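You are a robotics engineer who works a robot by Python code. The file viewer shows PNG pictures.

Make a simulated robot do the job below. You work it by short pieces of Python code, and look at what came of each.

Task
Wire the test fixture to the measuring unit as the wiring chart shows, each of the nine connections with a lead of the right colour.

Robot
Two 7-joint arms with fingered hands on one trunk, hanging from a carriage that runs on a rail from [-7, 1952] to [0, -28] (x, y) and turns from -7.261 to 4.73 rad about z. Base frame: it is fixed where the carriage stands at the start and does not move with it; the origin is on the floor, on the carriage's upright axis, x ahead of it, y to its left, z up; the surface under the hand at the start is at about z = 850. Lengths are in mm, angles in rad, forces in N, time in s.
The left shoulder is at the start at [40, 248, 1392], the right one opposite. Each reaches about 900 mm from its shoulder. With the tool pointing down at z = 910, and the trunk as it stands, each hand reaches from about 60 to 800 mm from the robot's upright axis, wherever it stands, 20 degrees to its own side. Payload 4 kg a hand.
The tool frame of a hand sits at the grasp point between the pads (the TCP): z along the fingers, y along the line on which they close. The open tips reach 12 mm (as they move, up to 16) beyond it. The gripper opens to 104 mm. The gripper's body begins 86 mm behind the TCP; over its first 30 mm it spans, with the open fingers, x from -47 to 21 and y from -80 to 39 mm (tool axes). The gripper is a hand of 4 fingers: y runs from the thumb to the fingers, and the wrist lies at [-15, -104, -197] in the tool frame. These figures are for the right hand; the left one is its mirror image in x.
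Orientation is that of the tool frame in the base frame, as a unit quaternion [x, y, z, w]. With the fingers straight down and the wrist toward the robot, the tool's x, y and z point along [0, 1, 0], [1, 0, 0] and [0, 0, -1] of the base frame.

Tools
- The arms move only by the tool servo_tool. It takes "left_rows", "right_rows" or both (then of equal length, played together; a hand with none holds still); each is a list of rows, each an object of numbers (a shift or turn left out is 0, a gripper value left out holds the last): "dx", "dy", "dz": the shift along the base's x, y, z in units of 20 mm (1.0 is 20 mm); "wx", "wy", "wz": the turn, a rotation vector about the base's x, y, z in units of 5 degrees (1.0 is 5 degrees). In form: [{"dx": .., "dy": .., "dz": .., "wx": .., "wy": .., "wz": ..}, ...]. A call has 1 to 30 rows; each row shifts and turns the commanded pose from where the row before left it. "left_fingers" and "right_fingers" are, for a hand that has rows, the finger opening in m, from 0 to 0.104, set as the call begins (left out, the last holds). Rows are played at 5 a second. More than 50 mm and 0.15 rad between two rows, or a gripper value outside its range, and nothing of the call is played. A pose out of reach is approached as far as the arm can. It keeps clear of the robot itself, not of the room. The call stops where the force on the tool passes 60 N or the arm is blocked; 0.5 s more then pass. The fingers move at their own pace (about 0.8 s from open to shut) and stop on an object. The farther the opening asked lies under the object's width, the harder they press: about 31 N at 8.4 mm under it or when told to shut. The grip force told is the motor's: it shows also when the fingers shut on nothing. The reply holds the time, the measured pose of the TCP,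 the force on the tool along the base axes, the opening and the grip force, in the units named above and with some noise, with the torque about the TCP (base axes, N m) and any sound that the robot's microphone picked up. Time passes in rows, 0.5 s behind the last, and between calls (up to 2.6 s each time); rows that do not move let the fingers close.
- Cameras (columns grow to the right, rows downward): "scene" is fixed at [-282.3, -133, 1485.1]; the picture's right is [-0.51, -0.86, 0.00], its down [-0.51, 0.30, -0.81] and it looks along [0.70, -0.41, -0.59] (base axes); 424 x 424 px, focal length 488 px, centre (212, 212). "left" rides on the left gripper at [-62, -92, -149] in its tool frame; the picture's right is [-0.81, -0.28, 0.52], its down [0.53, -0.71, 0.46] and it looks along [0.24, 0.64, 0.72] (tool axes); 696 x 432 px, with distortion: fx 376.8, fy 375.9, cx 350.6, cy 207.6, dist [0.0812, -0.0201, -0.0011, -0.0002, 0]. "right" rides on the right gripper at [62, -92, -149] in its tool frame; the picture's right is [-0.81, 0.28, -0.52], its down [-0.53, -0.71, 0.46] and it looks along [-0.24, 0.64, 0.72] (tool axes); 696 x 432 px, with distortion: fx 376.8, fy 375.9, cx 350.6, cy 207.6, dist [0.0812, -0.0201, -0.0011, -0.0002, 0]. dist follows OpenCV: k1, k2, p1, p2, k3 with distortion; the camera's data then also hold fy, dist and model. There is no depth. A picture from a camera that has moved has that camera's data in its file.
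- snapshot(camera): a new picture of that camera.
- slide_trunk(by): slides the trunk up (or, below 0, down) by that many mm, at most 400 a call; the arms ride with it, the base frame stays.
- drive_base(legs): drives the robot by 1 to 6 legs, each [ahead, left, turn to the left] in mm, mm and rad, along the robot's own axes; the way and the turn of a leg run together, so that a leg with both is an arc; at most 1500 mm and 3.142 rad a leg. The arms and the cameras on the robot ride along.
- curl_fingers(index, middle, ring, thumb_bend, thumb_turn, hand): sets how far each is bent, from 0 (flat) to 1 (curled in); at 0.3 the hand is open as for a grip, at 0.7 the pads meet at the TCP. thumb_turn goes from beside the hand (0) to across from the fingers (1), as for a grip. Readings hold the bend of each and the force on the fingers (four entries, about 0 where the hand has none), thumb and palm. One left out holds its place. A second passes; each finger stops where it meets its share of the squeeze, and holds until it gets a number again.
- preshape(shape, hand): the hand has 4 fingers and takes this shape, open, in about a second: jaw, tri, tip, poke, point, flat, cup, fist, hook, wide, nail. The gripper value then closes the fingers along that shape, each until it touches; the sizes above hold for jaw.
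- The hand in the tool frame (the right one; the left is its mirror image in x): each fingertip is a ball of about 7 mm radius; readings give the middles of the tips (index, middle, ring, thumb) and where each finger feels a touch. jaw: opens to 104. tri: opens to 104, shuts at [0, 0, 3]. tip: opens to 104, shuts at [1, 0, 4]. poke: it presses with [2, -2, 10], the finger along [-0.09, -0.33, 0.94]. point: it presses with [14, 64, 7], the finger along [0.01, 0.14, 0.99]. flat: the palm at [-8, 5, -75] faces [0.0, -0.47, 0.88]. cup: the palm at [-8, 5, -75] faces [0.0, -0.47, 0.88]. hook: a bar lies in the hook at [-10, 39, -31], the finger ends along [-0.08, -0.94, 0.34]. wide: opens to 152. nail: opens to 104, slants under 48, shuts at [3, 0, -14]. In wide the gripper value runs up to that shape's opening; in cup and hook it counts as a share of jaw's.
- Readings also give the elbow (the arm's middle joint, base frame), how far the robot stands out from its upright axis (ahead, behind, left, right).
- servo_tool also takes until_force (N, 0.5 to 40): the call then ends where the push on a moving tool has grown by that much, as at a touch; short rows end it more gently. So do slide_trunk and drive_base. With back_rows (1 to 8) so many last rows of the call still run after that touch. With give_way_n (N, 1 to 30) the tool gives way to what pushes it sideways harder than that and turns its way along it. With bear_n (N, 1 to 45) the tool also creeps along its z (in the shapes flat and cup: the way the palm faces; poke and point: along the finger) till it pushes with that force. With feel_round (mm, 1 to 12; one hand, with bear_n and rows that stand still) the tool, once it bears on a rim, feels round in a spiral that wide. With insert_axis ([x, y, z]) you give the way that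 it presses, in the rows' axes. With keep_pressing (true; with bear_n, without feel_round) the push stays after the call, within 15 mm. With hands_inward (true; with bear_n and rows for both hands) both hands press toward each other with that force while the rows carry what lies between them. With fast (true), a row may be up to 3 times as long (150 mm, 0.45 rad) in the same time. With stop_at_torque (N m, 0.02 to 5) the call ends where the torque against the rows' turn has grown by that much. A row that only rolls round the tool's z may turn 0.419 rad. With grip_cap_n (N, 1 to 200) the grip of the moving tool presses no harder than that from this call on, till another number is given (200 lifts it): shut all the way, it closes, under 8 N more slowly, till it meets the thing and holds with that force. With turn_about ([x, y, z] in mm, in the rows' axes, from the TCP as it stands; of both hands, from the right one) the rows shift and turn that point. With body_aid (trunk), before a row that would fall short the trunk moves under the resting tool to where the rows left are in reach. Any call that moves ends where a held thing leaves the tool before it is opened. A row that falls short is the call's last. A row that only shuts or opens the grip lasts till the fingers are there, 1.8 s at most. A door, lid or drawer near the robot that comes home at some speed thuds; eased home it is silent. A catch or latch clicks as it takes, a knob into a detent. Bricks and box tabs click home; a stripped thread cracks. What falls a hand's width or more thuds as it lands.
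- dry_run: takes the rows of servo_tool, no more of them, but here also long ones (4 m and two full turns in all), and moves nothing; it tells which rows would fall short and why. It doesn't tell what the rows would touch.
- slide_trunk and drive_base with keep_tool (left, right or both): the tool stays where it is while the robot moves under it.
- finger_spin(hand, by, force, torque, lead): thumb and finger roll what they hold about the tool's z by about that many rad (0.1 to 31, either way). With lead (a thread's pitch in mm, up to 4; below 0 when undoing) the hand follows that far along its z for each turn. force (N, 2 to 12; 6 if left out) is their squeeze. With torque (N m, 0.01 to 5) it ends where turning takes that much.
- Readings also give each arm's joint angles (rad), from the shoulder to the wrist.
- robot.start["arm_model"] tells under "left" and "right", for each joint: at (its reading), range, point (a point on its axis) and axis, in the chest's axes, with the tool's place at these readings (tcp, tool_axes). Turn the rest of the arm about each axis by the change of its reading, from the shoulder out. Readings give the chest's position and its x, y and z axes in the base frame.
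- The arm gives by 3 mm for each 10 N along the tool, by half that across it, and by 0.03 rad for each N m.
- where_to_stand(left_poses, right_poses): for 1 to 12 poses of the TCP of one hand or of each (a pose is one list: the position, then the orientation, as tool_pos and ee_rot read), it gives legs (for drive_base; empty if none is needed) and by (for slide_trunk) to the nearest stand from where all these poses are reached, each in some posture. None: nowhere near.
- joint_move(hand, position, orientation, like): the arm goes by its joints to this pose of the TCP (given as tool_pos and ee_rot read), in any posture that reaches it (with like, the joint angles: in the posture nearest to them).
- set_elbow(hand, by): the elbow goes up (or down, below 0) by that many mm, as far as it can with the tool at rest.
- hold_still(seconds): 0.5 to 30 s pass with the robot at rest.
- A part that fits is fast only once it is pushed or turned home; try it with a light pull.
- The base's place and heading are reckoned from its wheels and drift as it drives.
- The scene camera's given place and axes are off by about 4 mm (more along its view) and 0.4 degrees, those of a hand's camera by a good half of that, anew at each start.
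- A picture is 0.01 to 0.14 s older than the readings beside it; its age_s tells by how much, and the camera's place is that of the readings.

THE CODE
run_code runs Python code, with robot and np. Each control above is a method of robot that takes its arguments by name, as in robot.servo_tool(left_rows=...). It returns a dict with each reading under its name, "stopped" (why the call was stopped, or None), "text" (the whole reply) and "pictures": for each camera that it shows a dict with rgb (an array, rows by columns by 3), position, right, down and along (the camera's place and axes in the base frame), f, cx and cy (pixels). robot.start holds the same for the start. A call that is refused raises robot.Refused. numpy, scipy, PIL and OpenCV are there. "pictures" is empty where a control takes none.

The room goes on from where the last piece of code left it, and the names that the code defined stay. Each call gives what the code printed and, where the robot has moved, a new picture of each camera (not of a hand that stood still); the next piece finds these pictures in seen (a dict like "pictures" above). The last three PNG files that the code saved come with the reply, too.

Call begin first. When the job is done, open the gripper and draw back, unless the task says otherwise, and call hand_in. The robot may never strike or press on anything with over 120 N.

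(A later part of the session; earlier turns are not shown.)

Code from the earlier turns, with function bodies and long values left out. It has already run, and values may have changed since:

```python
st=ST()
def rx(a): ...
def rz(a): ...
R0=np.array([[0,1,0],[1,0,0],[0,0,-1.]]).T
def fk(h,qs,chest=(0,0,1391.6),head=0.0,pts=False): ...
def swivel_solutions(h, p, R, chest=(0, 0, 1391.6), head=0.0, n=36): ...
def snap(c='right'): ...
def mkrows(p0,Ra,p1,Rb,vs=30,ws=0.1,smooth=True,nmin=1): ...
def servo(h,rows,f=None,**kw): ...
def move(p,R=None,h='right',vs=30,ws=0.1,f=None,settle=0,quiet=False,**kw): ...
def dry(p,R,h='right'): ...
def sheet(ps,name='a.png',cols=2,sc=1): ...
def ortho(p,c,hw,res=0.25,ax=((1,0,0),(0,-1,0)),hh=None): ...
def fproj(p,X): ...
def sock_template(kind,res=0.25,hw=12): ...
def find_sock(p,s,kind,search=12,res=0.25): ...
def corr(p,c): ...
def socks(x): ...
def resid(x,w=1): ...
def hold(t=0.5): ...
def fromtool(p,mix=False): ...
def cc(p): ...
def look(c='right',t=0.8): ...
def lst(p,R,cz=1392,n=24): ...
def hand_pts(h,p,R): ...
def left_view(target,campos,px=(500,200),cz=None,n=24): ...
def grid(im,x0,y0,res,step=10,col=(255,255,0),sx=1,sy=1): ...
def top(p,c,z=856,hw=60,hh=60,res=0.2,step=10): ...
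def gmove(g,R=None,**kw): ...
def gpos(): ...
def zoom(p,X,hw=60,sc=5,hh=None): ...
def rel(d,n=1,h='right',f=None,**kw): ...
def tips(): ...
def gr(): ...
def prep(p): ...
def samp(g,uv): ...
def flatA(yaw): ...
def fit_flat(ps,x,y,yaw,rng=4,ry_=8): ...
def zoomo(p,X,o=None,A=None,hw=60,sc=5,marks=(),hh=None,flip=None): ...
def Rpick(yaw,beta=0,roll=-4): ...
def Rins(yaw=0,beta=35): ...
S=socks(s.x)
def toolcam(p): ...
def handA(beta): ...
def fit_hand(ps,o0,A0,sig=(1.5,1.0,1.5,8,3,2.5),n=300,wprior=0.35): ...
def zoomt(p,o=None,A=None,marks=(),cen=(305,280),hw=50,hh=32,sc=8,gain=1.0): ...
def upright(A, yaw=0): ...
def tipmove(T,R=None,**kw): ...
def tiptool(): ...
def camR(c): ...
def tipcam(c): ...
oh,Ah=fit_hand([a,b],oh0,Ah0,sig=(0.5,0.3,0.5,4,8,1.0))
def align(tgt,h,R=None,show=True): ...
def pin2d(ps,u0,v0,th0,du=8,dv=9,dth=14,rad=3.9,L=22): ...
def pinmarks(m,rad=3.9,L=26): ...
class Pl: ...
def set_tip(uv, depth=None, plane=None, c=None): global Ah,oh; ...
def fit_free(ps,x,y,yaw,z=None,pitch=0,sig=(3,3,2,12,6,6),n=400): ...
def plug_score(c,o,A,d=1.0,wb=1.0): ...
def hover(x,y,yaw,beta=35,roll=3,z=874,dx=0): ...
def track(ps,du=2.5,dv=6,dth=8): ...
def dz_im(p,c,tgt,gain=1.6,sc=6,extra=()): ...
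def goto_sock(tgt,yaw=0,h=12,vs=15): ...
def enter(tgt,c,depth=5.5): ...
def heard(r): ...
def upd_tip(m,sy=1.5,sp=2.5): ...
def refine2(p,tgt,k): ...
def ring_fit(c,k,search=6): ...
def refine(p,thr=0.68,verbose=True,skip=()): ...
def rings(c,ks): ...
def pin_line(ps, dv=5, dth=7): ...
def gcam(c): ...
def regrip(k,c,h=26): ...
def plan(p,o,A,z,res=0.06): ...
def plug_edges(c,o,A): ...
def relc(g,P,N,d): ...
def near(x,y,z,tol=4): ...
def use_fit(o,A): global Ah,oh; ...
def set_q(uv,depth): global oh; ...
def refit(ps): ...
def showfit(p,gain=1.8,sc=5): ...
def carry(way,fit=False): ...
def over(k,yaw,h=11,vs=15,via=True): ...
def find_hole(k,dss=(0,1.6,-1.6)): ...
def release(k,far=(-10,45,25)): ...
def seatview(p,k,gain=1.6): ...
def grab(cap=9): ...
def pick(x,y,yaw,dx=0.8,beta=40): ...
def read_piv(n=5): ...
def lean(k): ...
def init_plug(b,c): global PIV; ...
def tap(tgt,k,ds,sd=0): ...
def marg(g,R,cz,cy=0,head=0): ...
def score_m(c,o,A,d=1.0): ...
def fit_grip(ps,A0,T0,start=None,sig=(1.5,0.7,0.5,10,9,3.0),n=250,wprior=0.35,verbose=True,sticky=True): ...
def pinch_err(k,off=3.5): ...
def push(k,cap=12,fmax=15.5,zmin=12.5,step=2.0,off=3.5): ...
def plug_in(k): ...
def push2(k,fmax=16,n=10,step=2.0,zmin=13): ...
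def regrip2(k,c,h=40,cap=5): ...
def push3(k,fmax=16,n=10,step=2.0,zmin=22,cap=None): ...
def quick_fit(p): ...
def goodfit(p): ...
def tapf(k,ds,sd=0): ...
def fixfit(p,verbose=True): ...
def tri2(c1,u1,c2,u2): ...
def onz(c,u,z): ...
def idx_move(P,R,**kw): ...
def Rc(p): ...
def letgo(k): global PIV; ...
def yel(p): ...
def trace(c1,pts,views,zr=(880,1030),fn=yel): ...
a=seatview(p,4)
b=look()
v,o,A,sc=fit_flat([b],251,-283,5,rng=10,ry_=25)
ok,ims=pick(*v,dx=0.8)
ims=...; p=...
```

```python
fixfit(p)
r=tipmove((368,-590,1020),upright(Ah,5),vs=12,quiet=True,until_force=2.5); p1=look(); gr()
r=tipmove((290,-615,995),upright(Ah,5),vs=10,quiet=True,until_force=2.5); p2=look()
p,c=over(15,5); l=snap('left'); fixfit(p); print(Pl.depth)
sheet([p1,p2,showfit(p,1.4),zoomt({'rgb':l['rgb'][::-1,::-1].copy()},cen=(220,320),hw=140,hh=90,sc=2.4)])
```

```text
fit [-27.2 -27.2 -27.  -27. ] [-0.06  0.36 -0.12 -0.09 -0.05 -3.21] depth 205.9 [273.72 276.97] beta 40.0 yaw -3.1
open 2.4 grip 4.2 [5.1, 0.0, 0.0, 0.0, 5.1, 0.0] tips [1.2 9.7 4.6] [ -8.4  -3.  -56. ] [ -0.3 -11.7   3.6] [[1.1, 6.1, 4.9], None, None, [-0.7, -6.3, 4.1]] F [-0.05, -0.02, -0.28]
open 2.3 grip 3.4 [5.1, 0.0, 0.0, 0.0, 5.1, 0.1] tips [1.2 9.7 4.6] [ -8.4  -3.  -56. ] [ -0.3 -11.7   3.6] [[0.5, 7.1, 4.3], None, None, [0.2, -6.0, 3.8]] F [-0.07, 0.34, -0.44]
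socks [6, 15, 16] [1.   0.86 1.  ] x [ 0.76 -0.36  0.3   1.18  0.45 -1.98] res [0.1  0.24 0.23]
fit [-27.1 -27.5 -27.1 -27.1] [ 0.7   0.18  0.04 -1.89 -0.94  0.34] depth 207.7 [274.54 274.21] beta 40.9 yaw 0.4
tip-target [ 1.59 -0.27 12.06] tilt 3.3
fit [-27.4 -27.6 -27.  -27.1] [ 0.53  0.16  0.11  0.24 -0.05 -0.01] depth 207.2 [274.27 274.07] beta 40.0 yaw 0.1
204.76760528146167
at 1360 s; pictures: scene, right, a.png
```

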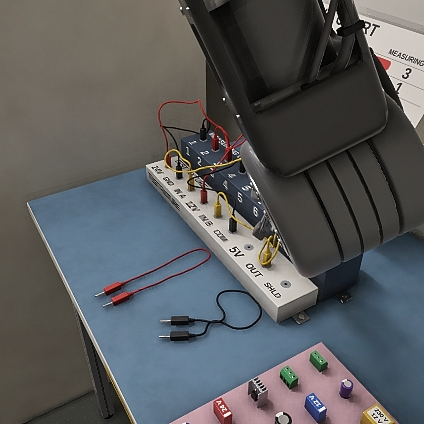

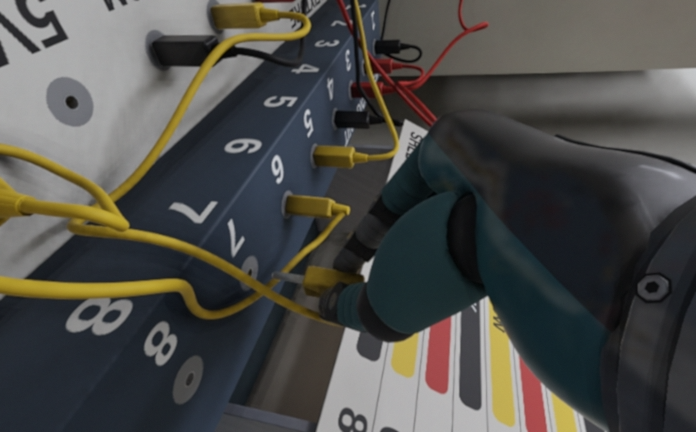

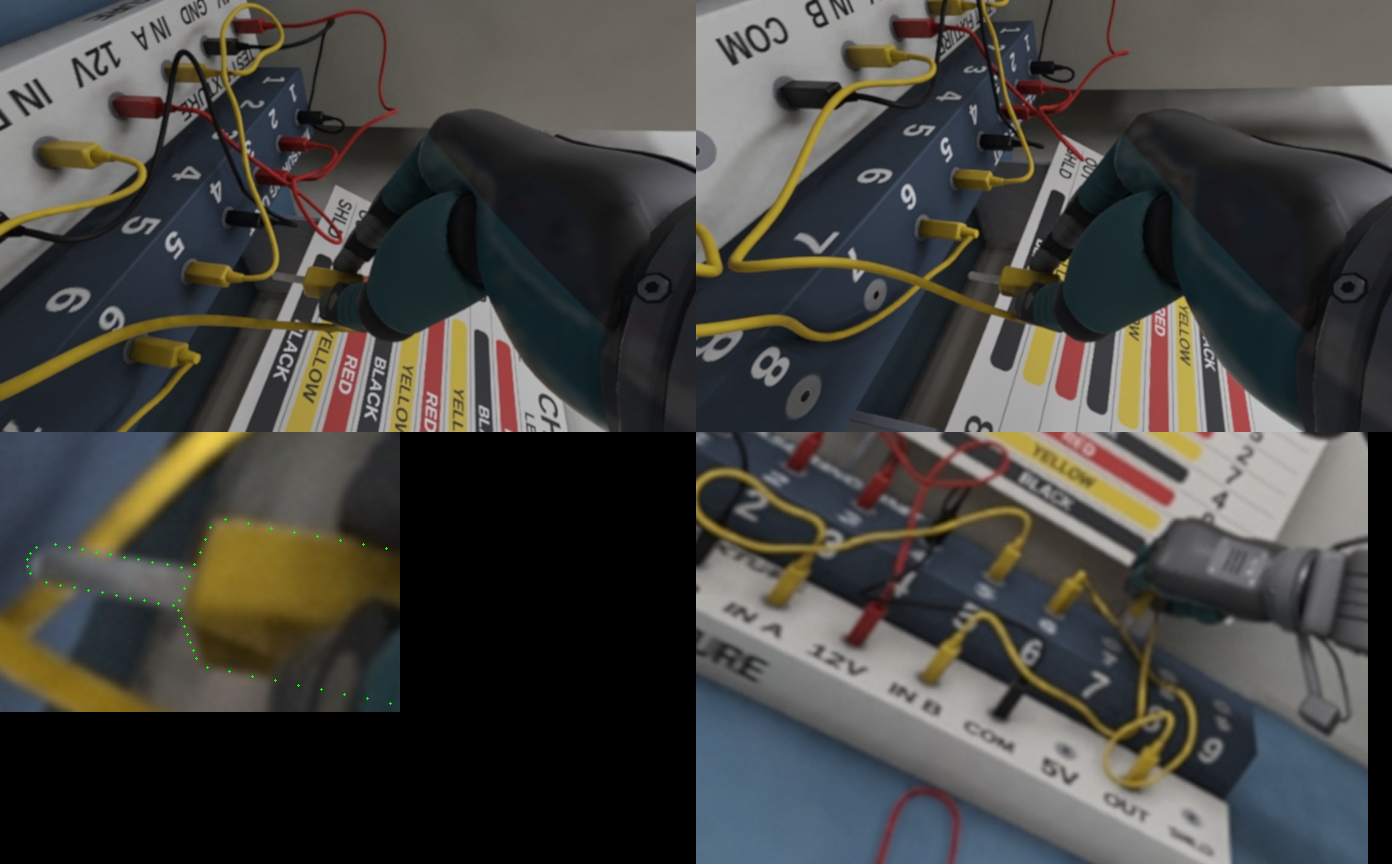

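```python
r=tipmove(S[15]+[0,0,10],upright(Ah,5),vs=6,ws=0.04,quiet=True,until_force=3)
ok,ims=tapf(15,0.3); print(ok)
if ok:
    ok,im2=push(15); ims+=im2
sheet(ims,cols=3,sc=1.3)
```

```text
e along 0.1 side 0.7 z 10.2 [6, 15, 16]
   e along 0.6 side 0.9 z 3.6 [6, 15, 16]
   e along 0.1 side -0.2 z 2.6 [6, 15, 16]
STOPPED: stopped in row 10 (right hand): the force on the tool changed by as much as was asked; the commanded pose now lies on the row's line, as far along as the tool got
 tap ds 0.3 -> along 0.7 side 0.4 z -2.7 [0.48, -0.11, 1.39]
False
at 1367 s; pictures: scene, right, a.png
```

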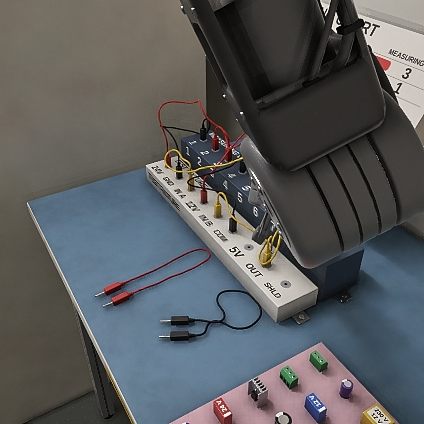

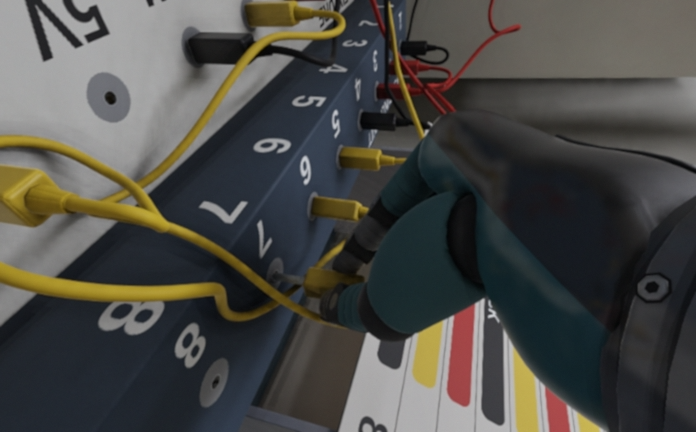

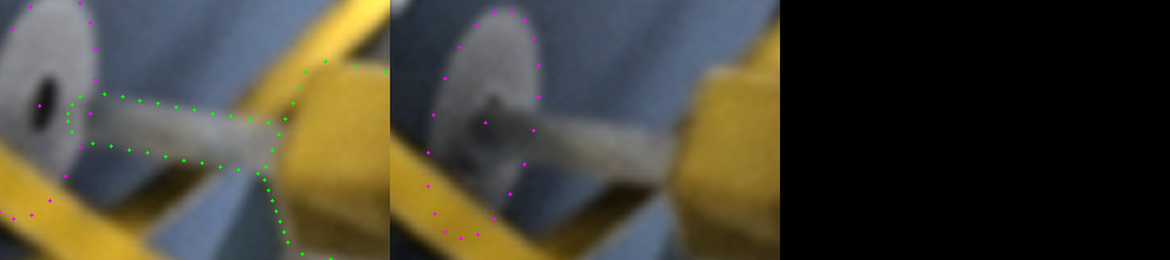

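```python
r=rel((0,0,8),3); p=look(); fixfit(p); a=showfit(p,1.4)
ok,ims=tapf(15,Pl.depth-202.6,0.3); print(ok)
if ok:
    ok,im2=push(15); ims+=im2
sheet([a]+ims,cols=3,sc=1.1)
```

```text
fit [-22.8 -22.8 -22.8 -22.8] [ 0.38 -0.33  0.04  4.01  0.25 -1.84] depth 206.1 [273.05 276.49] beta 39.7 yaw -1.7
   e along -2.3 side -1.5 z 5.5 [6, 15, 16]
   e along 0.1 side -0.3 z 2.9 [6, 15, 16]
 tap ds 1.1 -> along 1.2 side 1.5 z -5.4 [0.02, -0.01, 0.12]
True
push False (1,0,32):2.1 (0,-0,30):2.0 (2,-1,29):4.7 (2,-1,29):7.4 (1,0,28):7.5 (-1,1,23):2.8 (-0,1,22):5.6 (0,1,21):8.6 (1,1,20):11.9 (1,1,19):13.8 (1,0,18):14.8 (1,1,17):14.9 (0,0,14):14.9
open 0.1 grip 12.4 [14.9, 0.1, 0.0, 0.0, 15.3, 0.0] tips [0.8 7.2 5. ] [ -8.5  -2.9 -57.9] [ -8.6 -10.1   2.8] [[1.4, 6.0, 5.1], None, None, [-8.2, -5.2, 1.4]] F [0.02, 3.4, 14.91]
at 1390 s; pictures: scene, right, a.png
```

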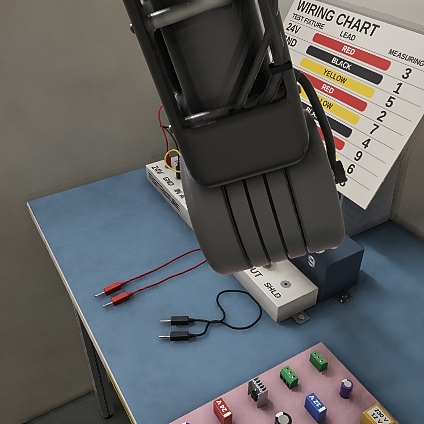

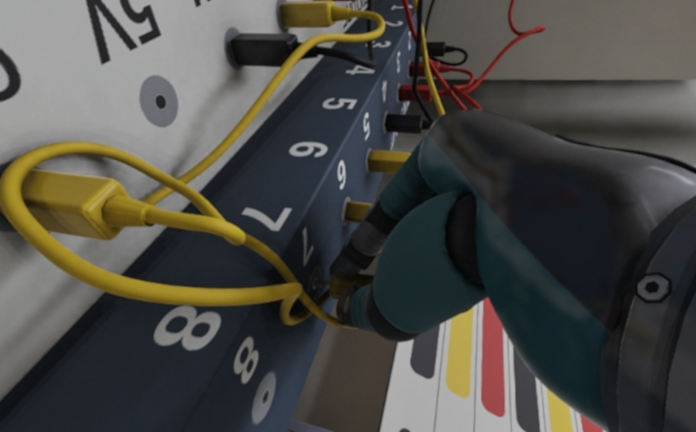

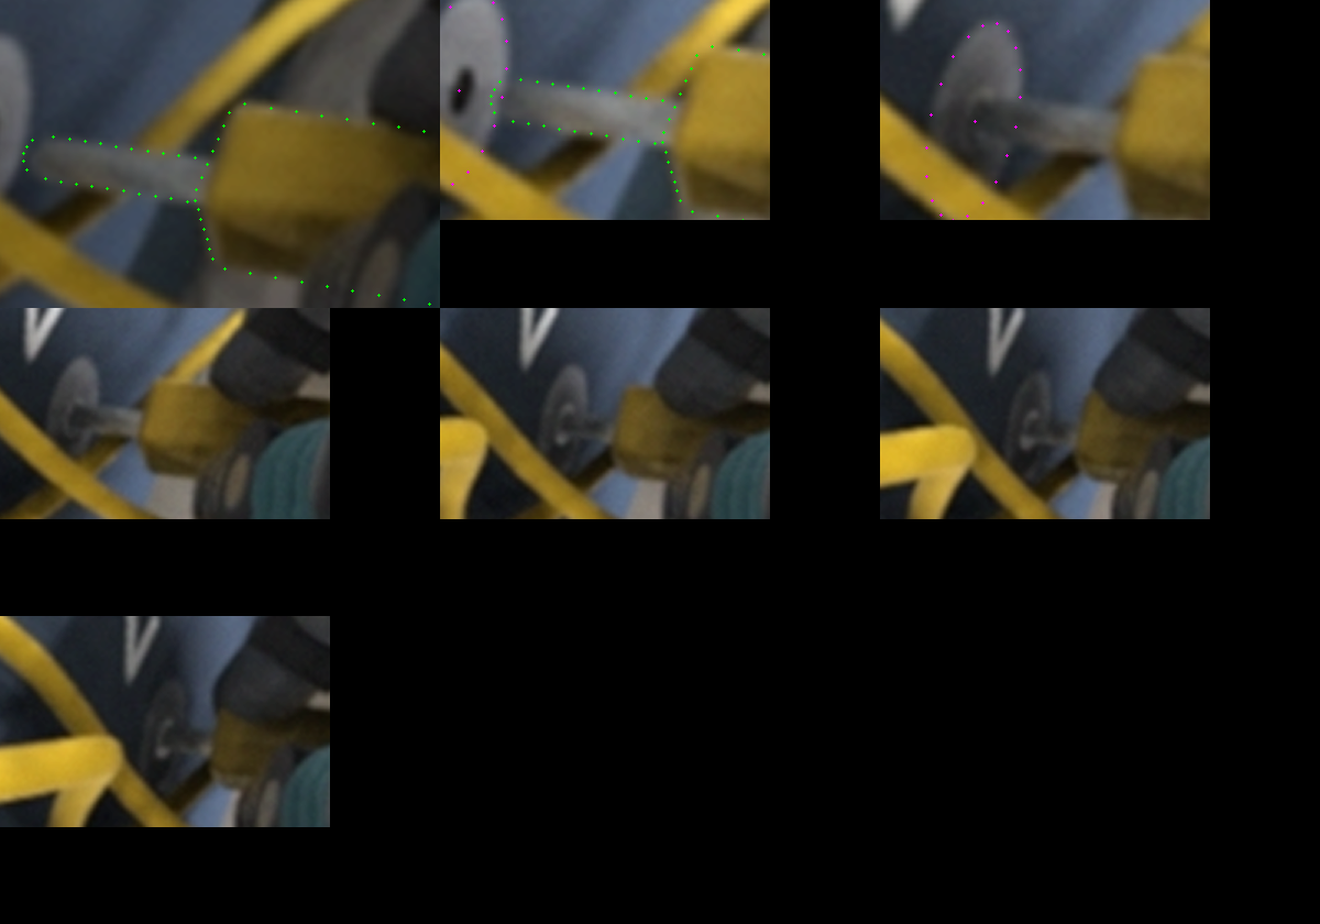

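```python
p,c,im=letgo(15); sheet([im],cols=1)
```

```text
socks [6, 15, 16] [1.   0.85 1.  ] x [ 0.2  -0.85 -0.06  0.6  -0.5  -0.8 ] res [0.16 0.4  0.29]
[-2.56 15.17 27.21]
at 1396 s; pictures: scene, right, a.png
```

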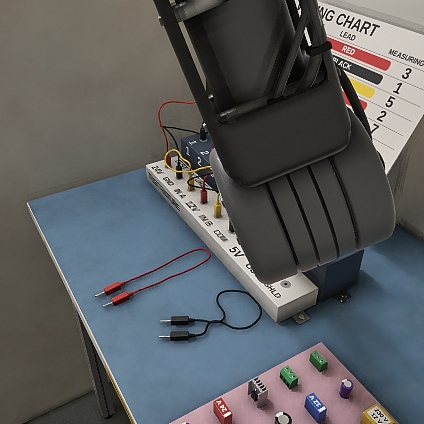

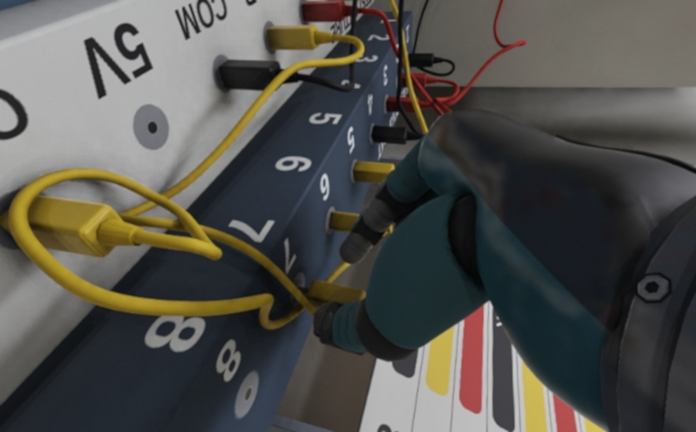

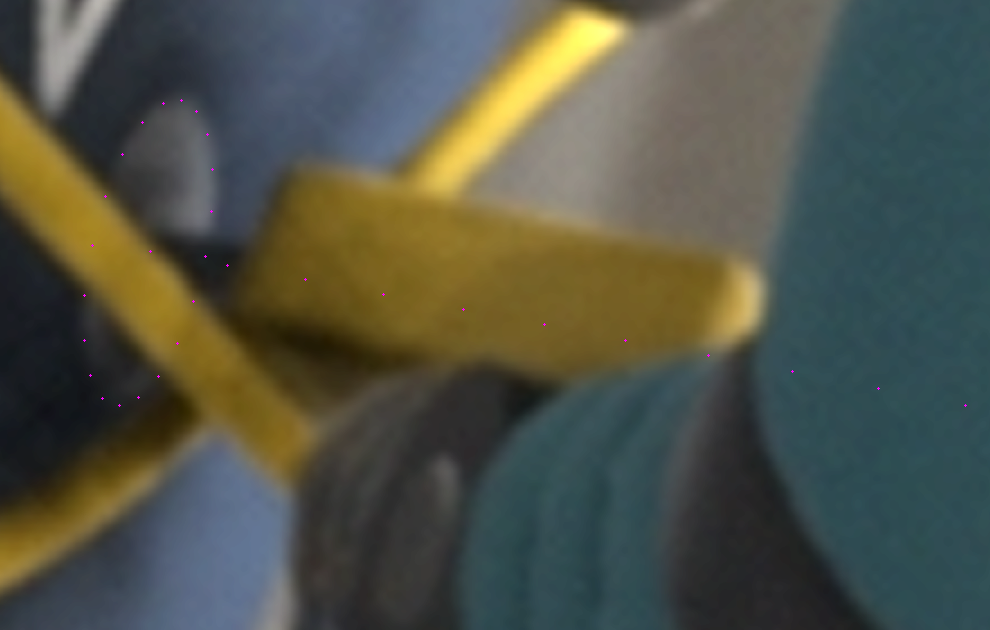

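```python
r=rel((0,0,12),2,until_force=3); p=look(); c,ob=refine(p)
a,b=regrip2(15,c,h=43)
ok,ims=push3(15,n=9,cap=7,fmax=17,zmin=25); sheet([zoomt(a,gain=1.8,cen=(305,278),sc=4),zoomt(b,gain=1.8,cen=(305,278),sc=4)]+ims,cols=3)
```

```text
socks [6, 15, 16] [1.   0.82 1.  ] x [-0.    0.32 -0.02 -0.46 -0.52 -1.74] res [0.13 0.36 0.27]
 regrip off [-1.05 10.42 -0.  ] [6, 15, 16]
 regrip off [ 0.27 -0.45  0.84] [-0.11, -0.01, -0.17]
open 0.0 grip 4.9 [6.2, 0.0, 0.0, 0.1, 5.6, 0.0] tips [1.  9.1 5.1] [ -8.4  -1.9 -57.2] [ 0.1 -8.4  3.5] [[2.7, 4.2, 5.2], None, None, [1.4, -2.5, 4.1]] F [0.07, 0.1, 0.85]
push3 False 
(-1,1,44): F [0.31 0.19 3.68] tips [0.3 8.7 4.8] [-0.5 -7.7  4.5] ff [9.5 8.2] 
(-0,1,42): F [0.18 0.11 6.03] tips [0.3 8.7 4.8] [-0.5 -7.7  4.5] ff [10.   8.8] 
(-0,1,41): F [-0.1   0.2   7.83] tips [0.3 8.7 4.8] [-2.1 -8.1  3.8] ff [10.6  8.8] 
(0,1,40): F [-0.53  0.4  11.16] tips [0.3 8.7 4.8] [-2.3 -7.8  3.7] ff [12.1  9.8] 
(1,1,40): F [-1.2   1.46 12.48] tips [0.3 8.7 4.8] [-2.3 -7.8  3.7] ff [13.  10.2] 
(1,1,39): F [-1.47  2.4  16.36] tips [0.5 6.4 4.5] [-2.3 -7.8  3.7] ff [15.2 10.4] 
(1,1,39): F [-1.39  2.61 18.1 ] tips [0.5 6.4 4.5] [-2.3 -7.8  3.7] ff [17.2 10.3]
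open 0.0 grip 6.8 [17.2, 0.0, 0.0, 0.0, 10.3, 0.0] tips [0.5 6.4 4.5] [ -9.1  -2.3 -58.8] [-2.3 -7.8  3.7] [[3.0, 5.2, 6.3], None, None, [-2.2, -3.3, 3.1]] F [-1.39, 2.61, 18.1]
at 1412 s; pictures: scene, right, a.png
```

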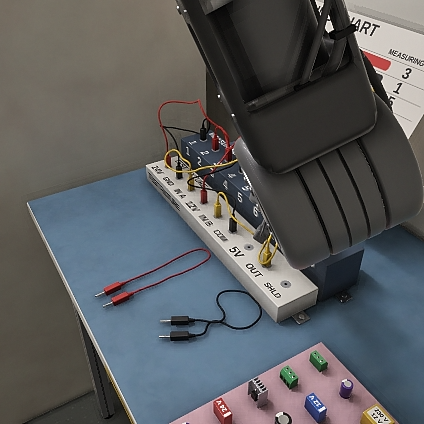

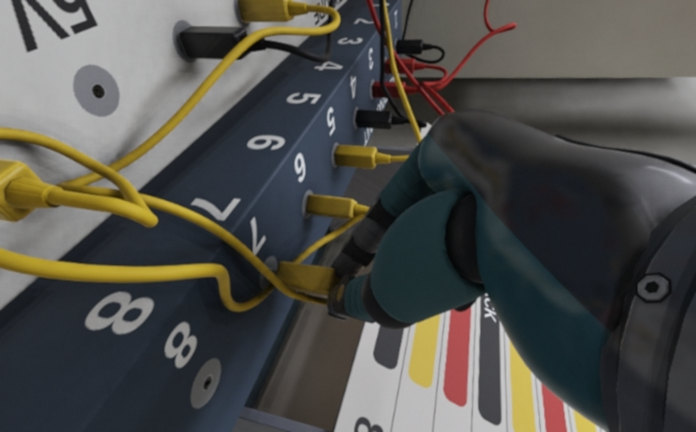

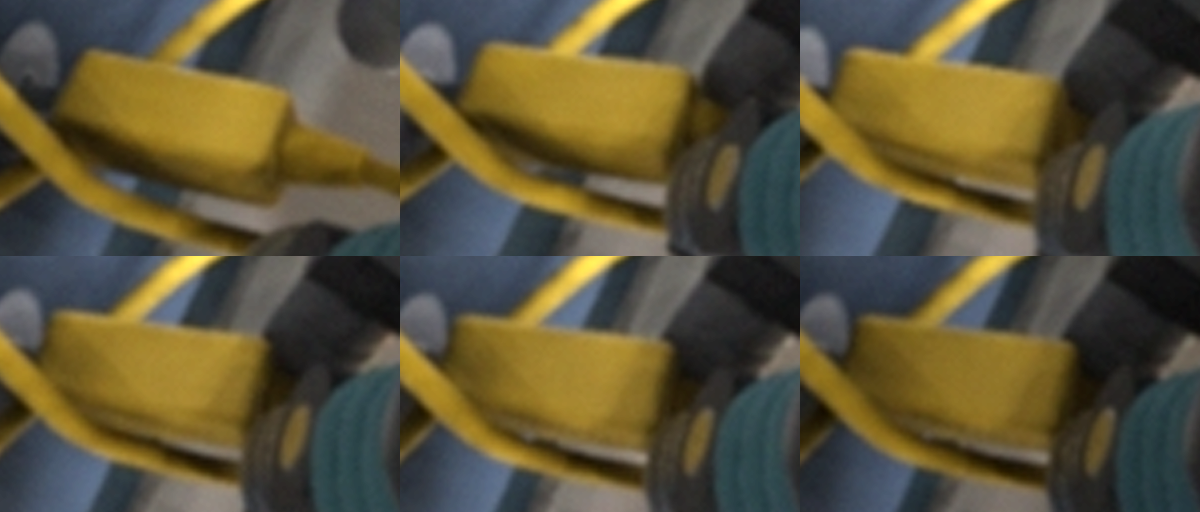

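```python
ims=[]
for i in range(6):
    F=np.array(st.r['right_mean force']); d=np.clip(F[:2]*0.5,-1.2,1.2); dz=-1.0 if F[2]<16 else 0
    r=servo('right',[dict(dx=d[0]/40,dy=d[1]/40,dz=dz/40)]*2+[{}]*3); h=heard(r); e,p,n=pinch_err(15,0); print(e,r['right_mean force'],h)
    if i%2 or h: ims.append(zoomt(p,gain=1.8,cen=(300,278),sc=4))
    if h: break
sheet(ims,cols=3)
```

```text
[ 0.49  1.72 38.59] [0.02, 0.54, 15.75] []
[ 0.39  2.49 36.34] [-0.21, 0.76, 14.63] []
[ 0.64  2.62 36.05] [-0.57, 1.13, 15.84] []
[ 0.93  2.71 35.46] [-0.95, 1.27, 18.17] []
[ 0.53  3.52 35.16] [0.31, 0.61, 17.19] []
[ 0.46  3.55 35.12] [-0.21, 0.6, 17.04] []
at 1419 s; pictures: scene, right, a.png
```

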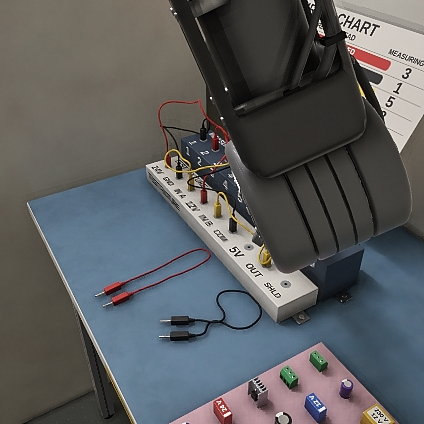

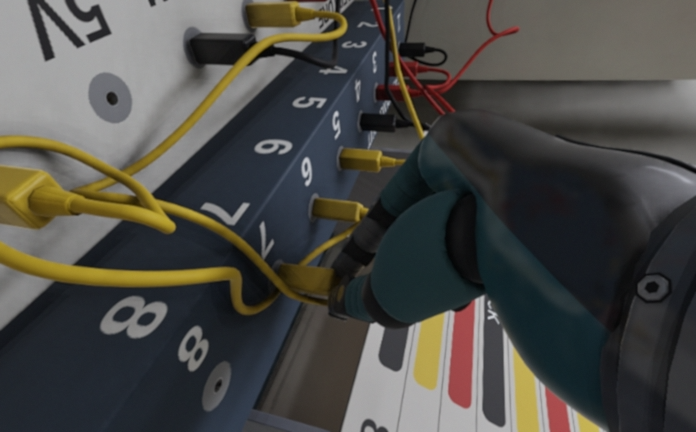

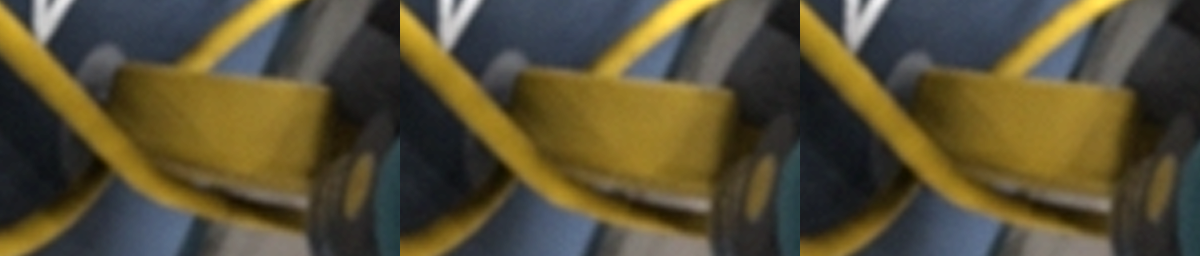

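```python
r=rel((0,0,5),2)
r=rel((0,0,5),2)
r=servo('right',[{}]*3,0.024,grip_cap_n=5)
r=rel((0,8,12),3,until_force=4)
p=look(); c,ob=refine(p,skip=(15,)); u=fproj(c,S[15]+[0,0,12])[0]
a=zoomt(p,gain=2.0,cen=u,hw=40,hh=30,sc=8,marks=np.r_[rings(c,[15]),fproj(c,[S[15]+[0,0,z] for z in range(0,36,5)])])
r=rel((5,40,20),4,until_force=4)
p=look(); c,ob=refine(p,skip=(15,)); u=fproj(c,S[15]+[0,0,12])[0]
b=zoomt(p,gain=2.0,cen=u,hw=40,hh=30,sc=8,marks=np.r_[rings(c,[15]),fproj(c,[S[15]+[0,0,z] for z in range(0,36,5)])])
sheet([a,b])
```

```text
socks [6, 16] [1. 1.] x [-0.76 -0.51 -0.16  1.7  -1.18 -1.48] res [0.09 0.07]
socks [6, 16] [1. 1.] x [ 0.16 -0.85  0.51  2.44  0.4  -0.95] res [0.05 0.07]
at 1427 s; pictures: scene, right, a.png
```

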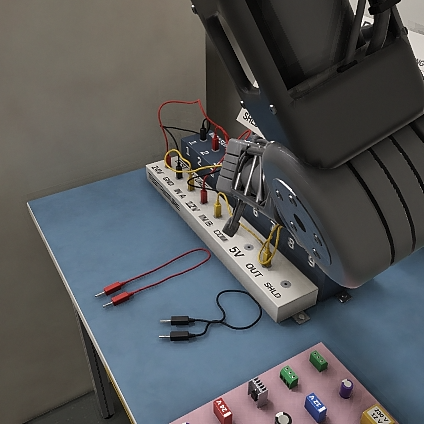

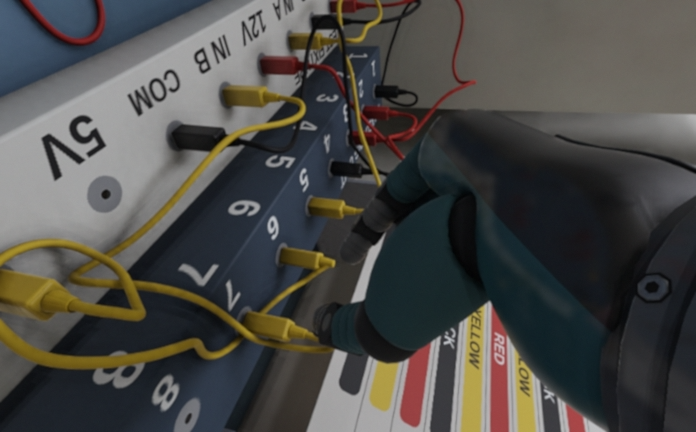

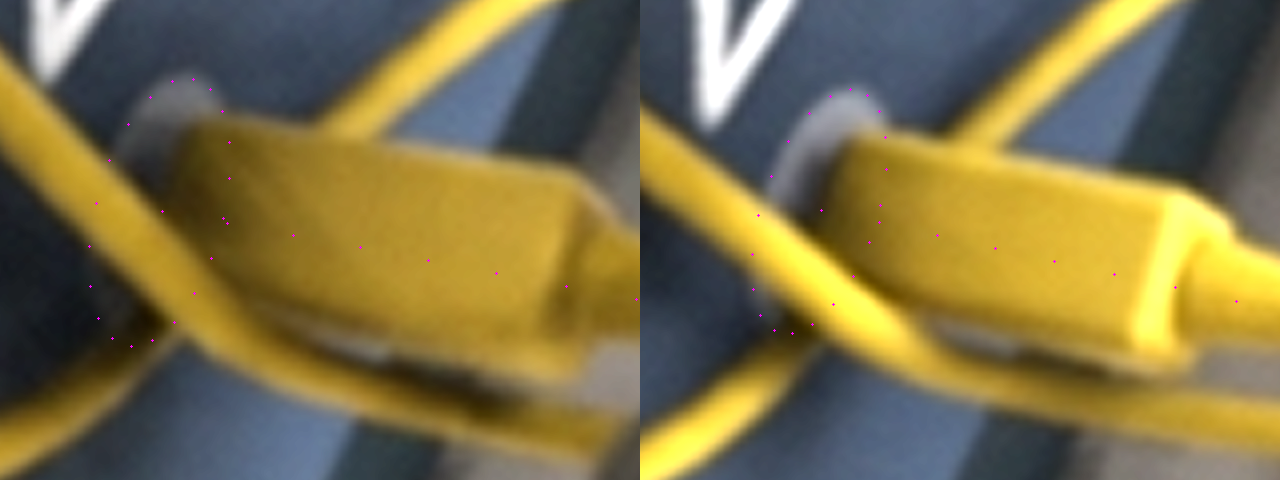

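```python
pb=p; cb=c
r=rel((0,80,25),5,until_force=4); pc_=look(); cc_,ob=refine(pc_,skip=(15,))
r=gmove((420,-400,1040),rx(-15)@R0,quiet=True,until_force=4)
hold(0.5); ss=[snap('scene') for i in range(4)]; s=dict(ss[0]); s['rgb']=np.mean([q['rgb'] for q in ss],0).astype(np.uint8); l=snap('left')
u=fproj(cc(s),S[15]+[0,0,12])[0]; ul=fproj(cc(l),S[15]+[0,0,12])[0]
sheet([zoomt(s,gain=1.3,cen=u,hw=35,hh=28,sc=9,marks=rings(cc(s),[15])),zoomt(pc_,gain=1.8,cen=fproj(cc_,S[15]+[0,0,12])[0],hw=35,hh=28,sc=9,marks=rings(cc_,[15]))])
```

```text
socks [6] [1.] x [ 0.06  0.48 -0.06 -0.86  0.04 -0.47] res [0.02]
at 1439 s; pictures: scene, right, a.png
```

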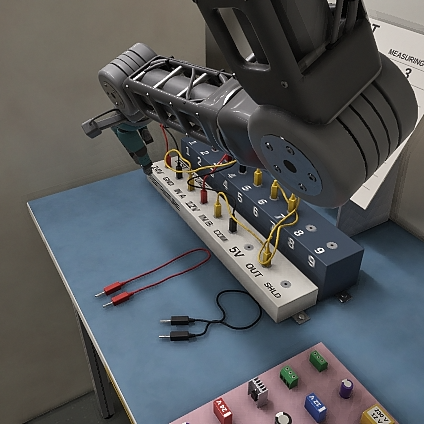

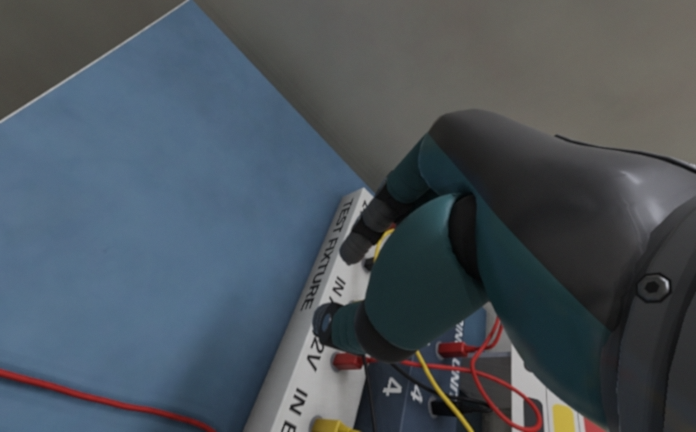

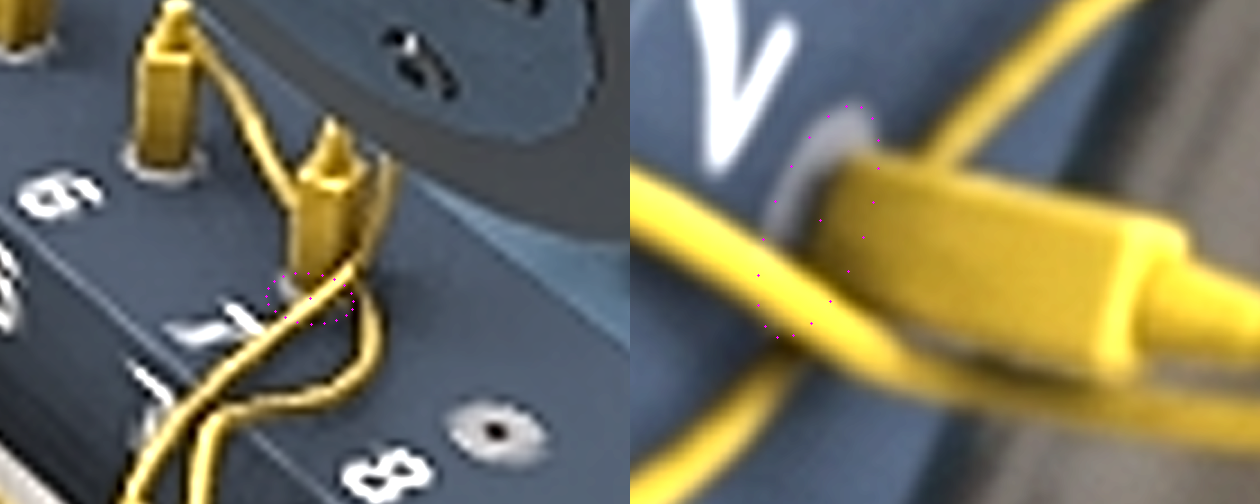

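```python
cs=cc(s); Z=lambda x,y: np.array([u[0]-35+x/9,u[1]-28+y/9])
off=fproj(cs,S[16])[0]-Z(497,431); print(off)
def yline(c,pts):
    return [np.array(q,float) for q in pts]
# cable centre line in the second-last hand picture (cb): hand-picked from the zoom
ub=fproj(cb,S[15]+[0,0,12])[0]; Zb=lambda x,y: np.array([ub[0]-40+(x-640)/8,ub[1]-30+y/8])
line=np.array([Zb(*q) for q in [(640,462),(700,432),(760,392),(800,352),(890,245),(975,145),(1050,72),(1150,0)]])
t=np.linspace(0,len(line)-1,300); Ld=np.c_[np.interp(t,range(len(line)),line[:,0]),np.interp(t,range(len(line)),line[:,1])]
for q in [(355,372),(373,335),(365,295),(330,250),(290,198),(260,140),(235,90)]:
    zs=np.arange(925,985,0.1); X=np.array([onz(cs,Z(*q)+off,z) for z in zs]); uv=fproj(cb,X)
    d=np.linalg.norm(uv[:,None]-Ld[None],axis=2).min(1); i=d.argmin(); print(q,X[i]-S[15],'%.2f'%d[i])
```

```text
[-1.67  0.95]
(355, 372) [-28.63  14.64   2.77] 7.28
(373, 335) [-20.12   3.26   2.37] 0.05
(365, 295) [-8.53 -3.69  2.67] 0.09
(330, 250) [ 5.66 -5.22  4.87] 0.11
(290, 198) [19.31 -4.47 10.27] 0.10
(260, 140) [31.03 -4.51 18.27] 8.73
(235, 90) [43.83 -6.98 22.87] 26.61
at 1439 s; pictures: none, as the robot has not moved
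```

```python
Rn=Rins(3,42); PIV=np.array([0.3,-1.0,3.5])
r=gmove((295,-490,1030),Rn,f=0.021,quiet=True,until_force=4)
r=gmove((286,-590,1000),Rn,vs=15,quiet=True,until_force=3)
r=gmove(S[15]+[0,22,26],Rn,vs=8,quiet=True,until_force=2)
p=look(); c,ob=refine(p,skip=(15,)); e=gcam(c)-S[15]; print(e)
r=rel(np.array([0,12,12])-e,4,until_force=2); p=look(); c,ob=refine(p,skip=(15,)); e=gcam(c)-S[15]; print(e); gr()
sheet([zoomt(p,gain=2,cen=(320,290),hw=70,hh=50,sc=6)],cols=1)
```

```text
right at [ 295.7 -484.5 1032.3] err [ 0.83  3.1  -0.26] 0.37 deg F [0.1, 0.0, 0.5] q [-0.68  0.24  0.12  1.85 -0.84 -0.62  0.37] el [-134.3, -332.6, 1331.5]
socks [6, 16] [1. 1.] x [ 0.56 -0.6  -0.44  1.15  0.44 -1.27] res [0.07 0.08]
[-2.26 20.8  26.79]
socks [6, 16] [1. 1.] x [ 0.86  0.16 -0.4   0.4   0.77 -2.5 ] res [0.09 0.12]
[ 0.28 12.03 11.81]
open 20.3 grip 0.0 [0.0, 0.1, 0.1, 0.0, 0.0, 0.0] tips [ 0.3 17.5  4.4] [ -7.7  -4.7 -46.5] [ -0.1 -18.5   3.3] None F [0.26, -0.05, 0.01]
at 1456 s; pictures: scene, right, a.png
```

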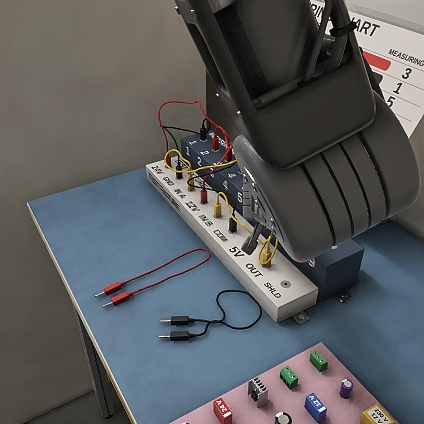

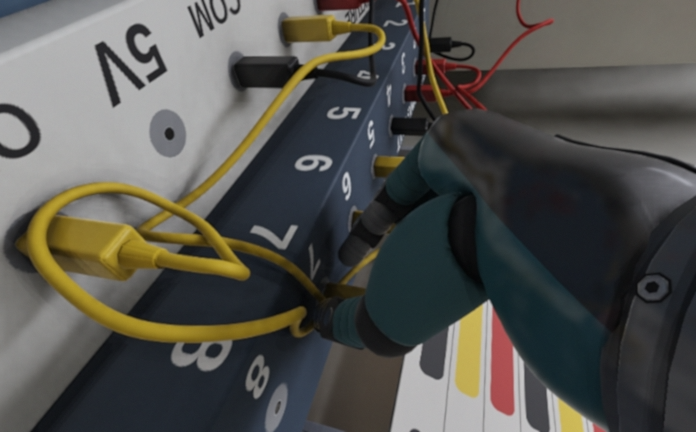

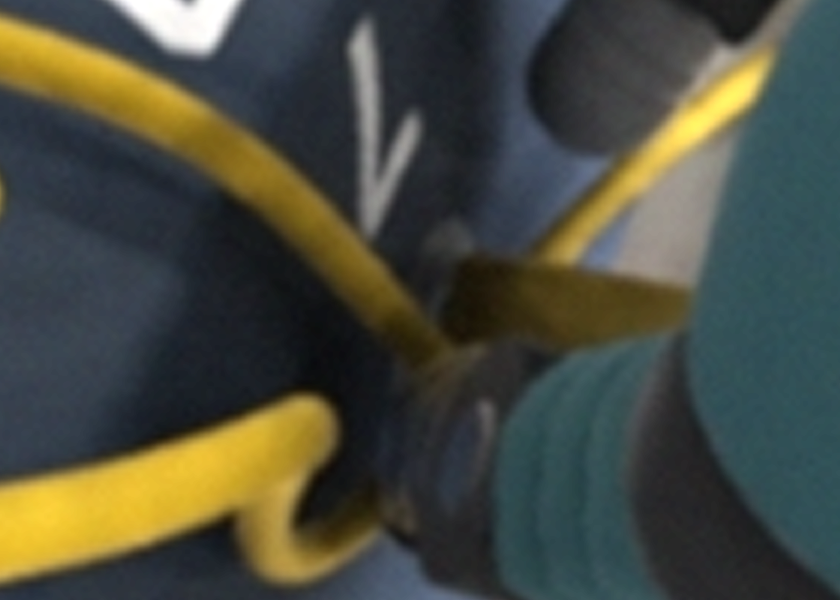

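```python
r=rel((0,0,-3.5),3,until_force=1.5); r=hold(0.5); print(gpos()-S[15],r['right_mean force'])
ims=[]
for i in range(4):
    r=rel((0,-8,0),4,until_force=4); p=look(t=0.5); print(gpos()-S[15],st.r['right_mean force'],st.r['right_finger forces'])
    ims.append(zoomt(p,gain=2.2,cen=(320,285),hw=60,hh=50,sc=3))
    if r['stopped']: break
sheet(ims,cols=4)
```

```text
[ 0.52 11.39  7.81] [0.29, 0.18, 0.2]
[-0.1   2.89  7.41] [-1.2, 1.58, 1.53] [0.0, 0.1, 0.1, 0.0, 0.0, 0.0]
[ 0.22 -3.91  9.01] [-1.33, 2.68, 2.05] [0.0, 0.0, 0.0, 0.0, 0.0, 0.1]
STOPPED: stopped in row 4 (right hand): the force on the tool changed by as much as was asked; the commanded pose now lies on the row's line, as far along as the tool got
[ 2.02 -6.01  8.01] [-0.13, 1.53, 0.92] [0.0, 0.0, 0.0, 0.1, 0.0, 0.0]
at 1463 s; pictures: scene, right, a.png
```

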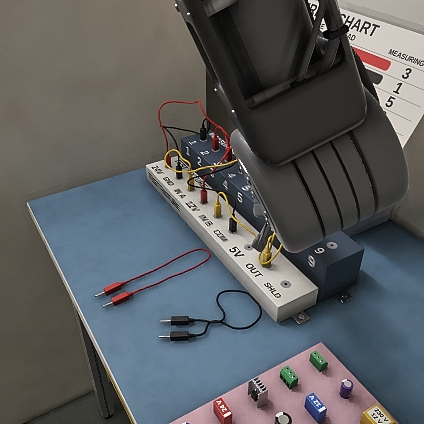

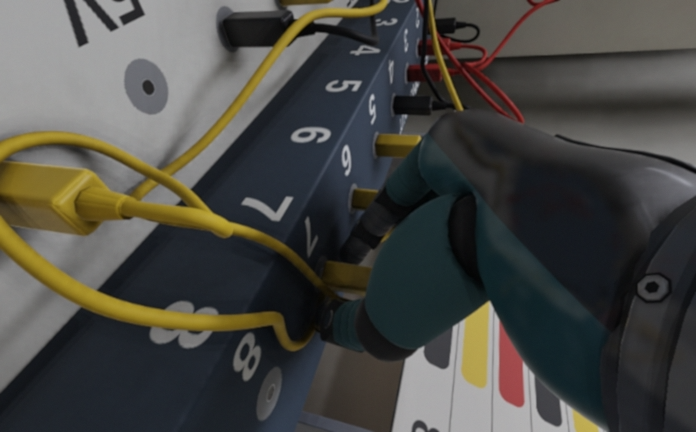

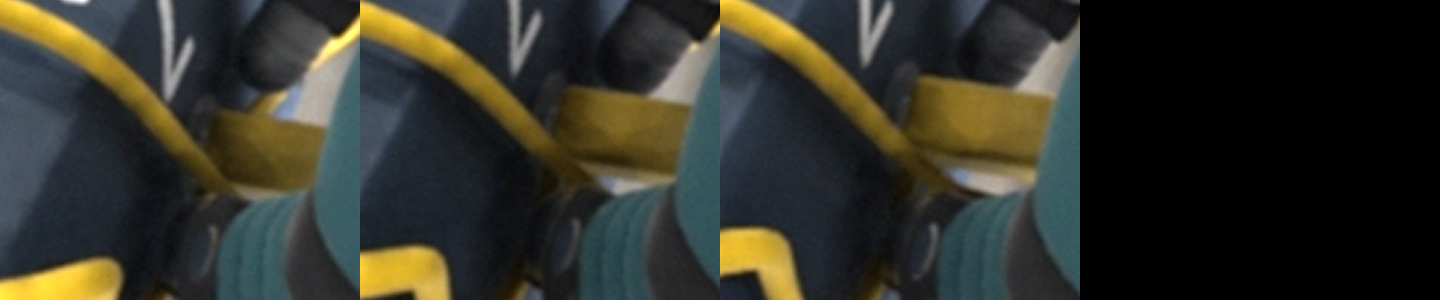

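```python
ims=[]
for i in range(2):
    r=rel((0,-5,0.5),4,until_force=6); p=look(t=0.5); print(gpos()-S[15],st.r['right_mean force'],st.r['right_finger forces'],heard(r))
    ims.append(zoomt(p,gain=2.2,cen=(320,280),hw=50,hh=40,sc=4))
    if r['stopped']: break
r=rel((0,22,3),5,until_force=4); r=rel((0,10,25),4,until_force=4); p=look(); c,ob=refine(p,skip=(15,))
ims.append(zoomt(p,gain=2.0,cen=fproj(c,S[15]+[0,0,12])[0],hw=50,hh=40,sc=4,marks=rings(c,[15])))
sheet(ims,cols=3)
```

```text
[  0.61 -10.31   8.62] [0.43, 1.33, 1.42] [0.0, 0.1, 0.0, 0.0, 0.0, 0.0] []
[  0.92 -12.31   7.52] [0.13, 5.02, 1.46] [0.0, 4.3, 0.0, 0.0, 0.1, 0.1] []
socks [6, 16] [1. 1.] x [-0.56 -0.89  0.81  2.35 -0.43 -1.21] res [0.09 0.1 ]
at 1470 s; pictures: scene, right, a.png
```

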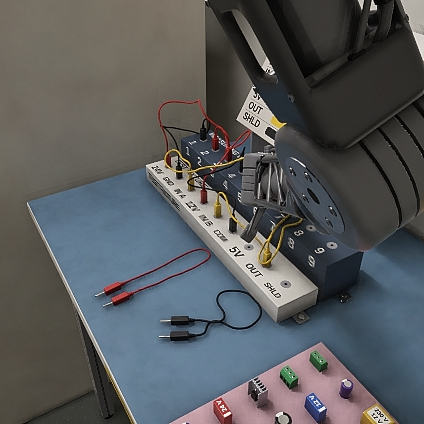

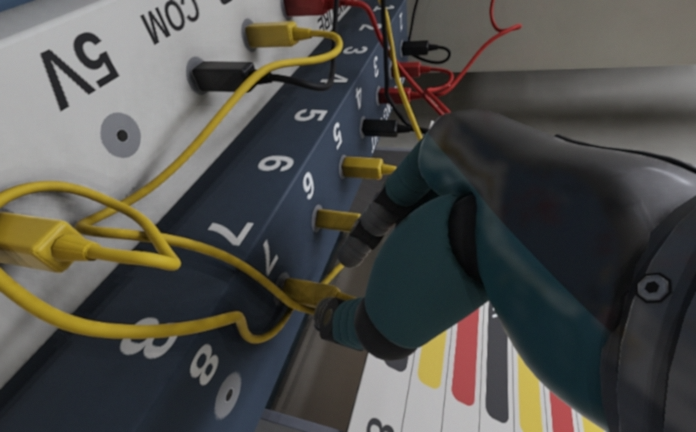

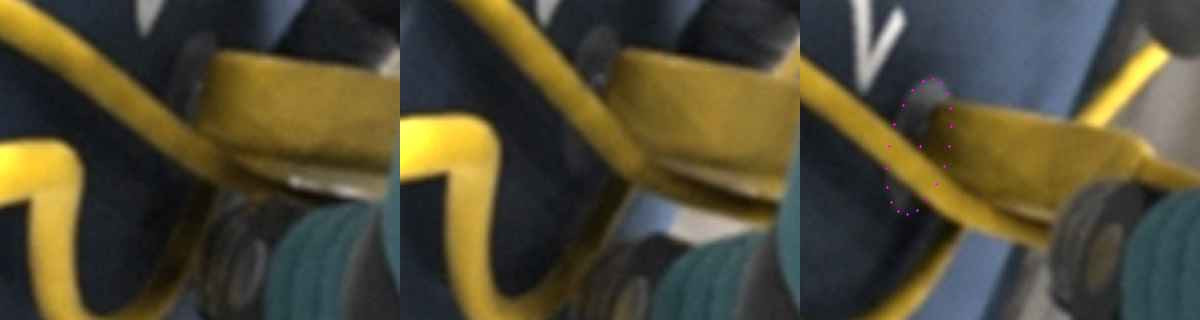

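```python
print(marg((262,-632,1000),Rins(45,35),1600))
r=rel((0,15,30),4,until_force=3)
r=gmove((265,-622,1008),Rins(42,35),vs=10,ws=0.06,until_force=3)
p=look(); c,ob=refine(p,skip=(15,))
sheet([zoomt(p,gain=2.0,cen=fproj(c,S[15]+[0,0,12])[0],hw=45,hh=40,sc=9,marks=rings(c,[15]))],cols=1)
```

```text
0.8427513014919139
right at [ 263.6 -619.5 1011.7] err [0.4  0.5  1.45] 0.40 deg F [-0.2, 0.6, 0.3] q [-0.6   0.28  0.63  1.35 -1.05  0.59  0.18] el [-112.2, -353.5, 1331.1]
socks [6, 16] [0.75 1.  ] x [ 0.03 -0.37  2.39 -0.29  0.61 -1.21] res [0.12 0.13]
at 1476 s; pictures: scene, right, a.png
```

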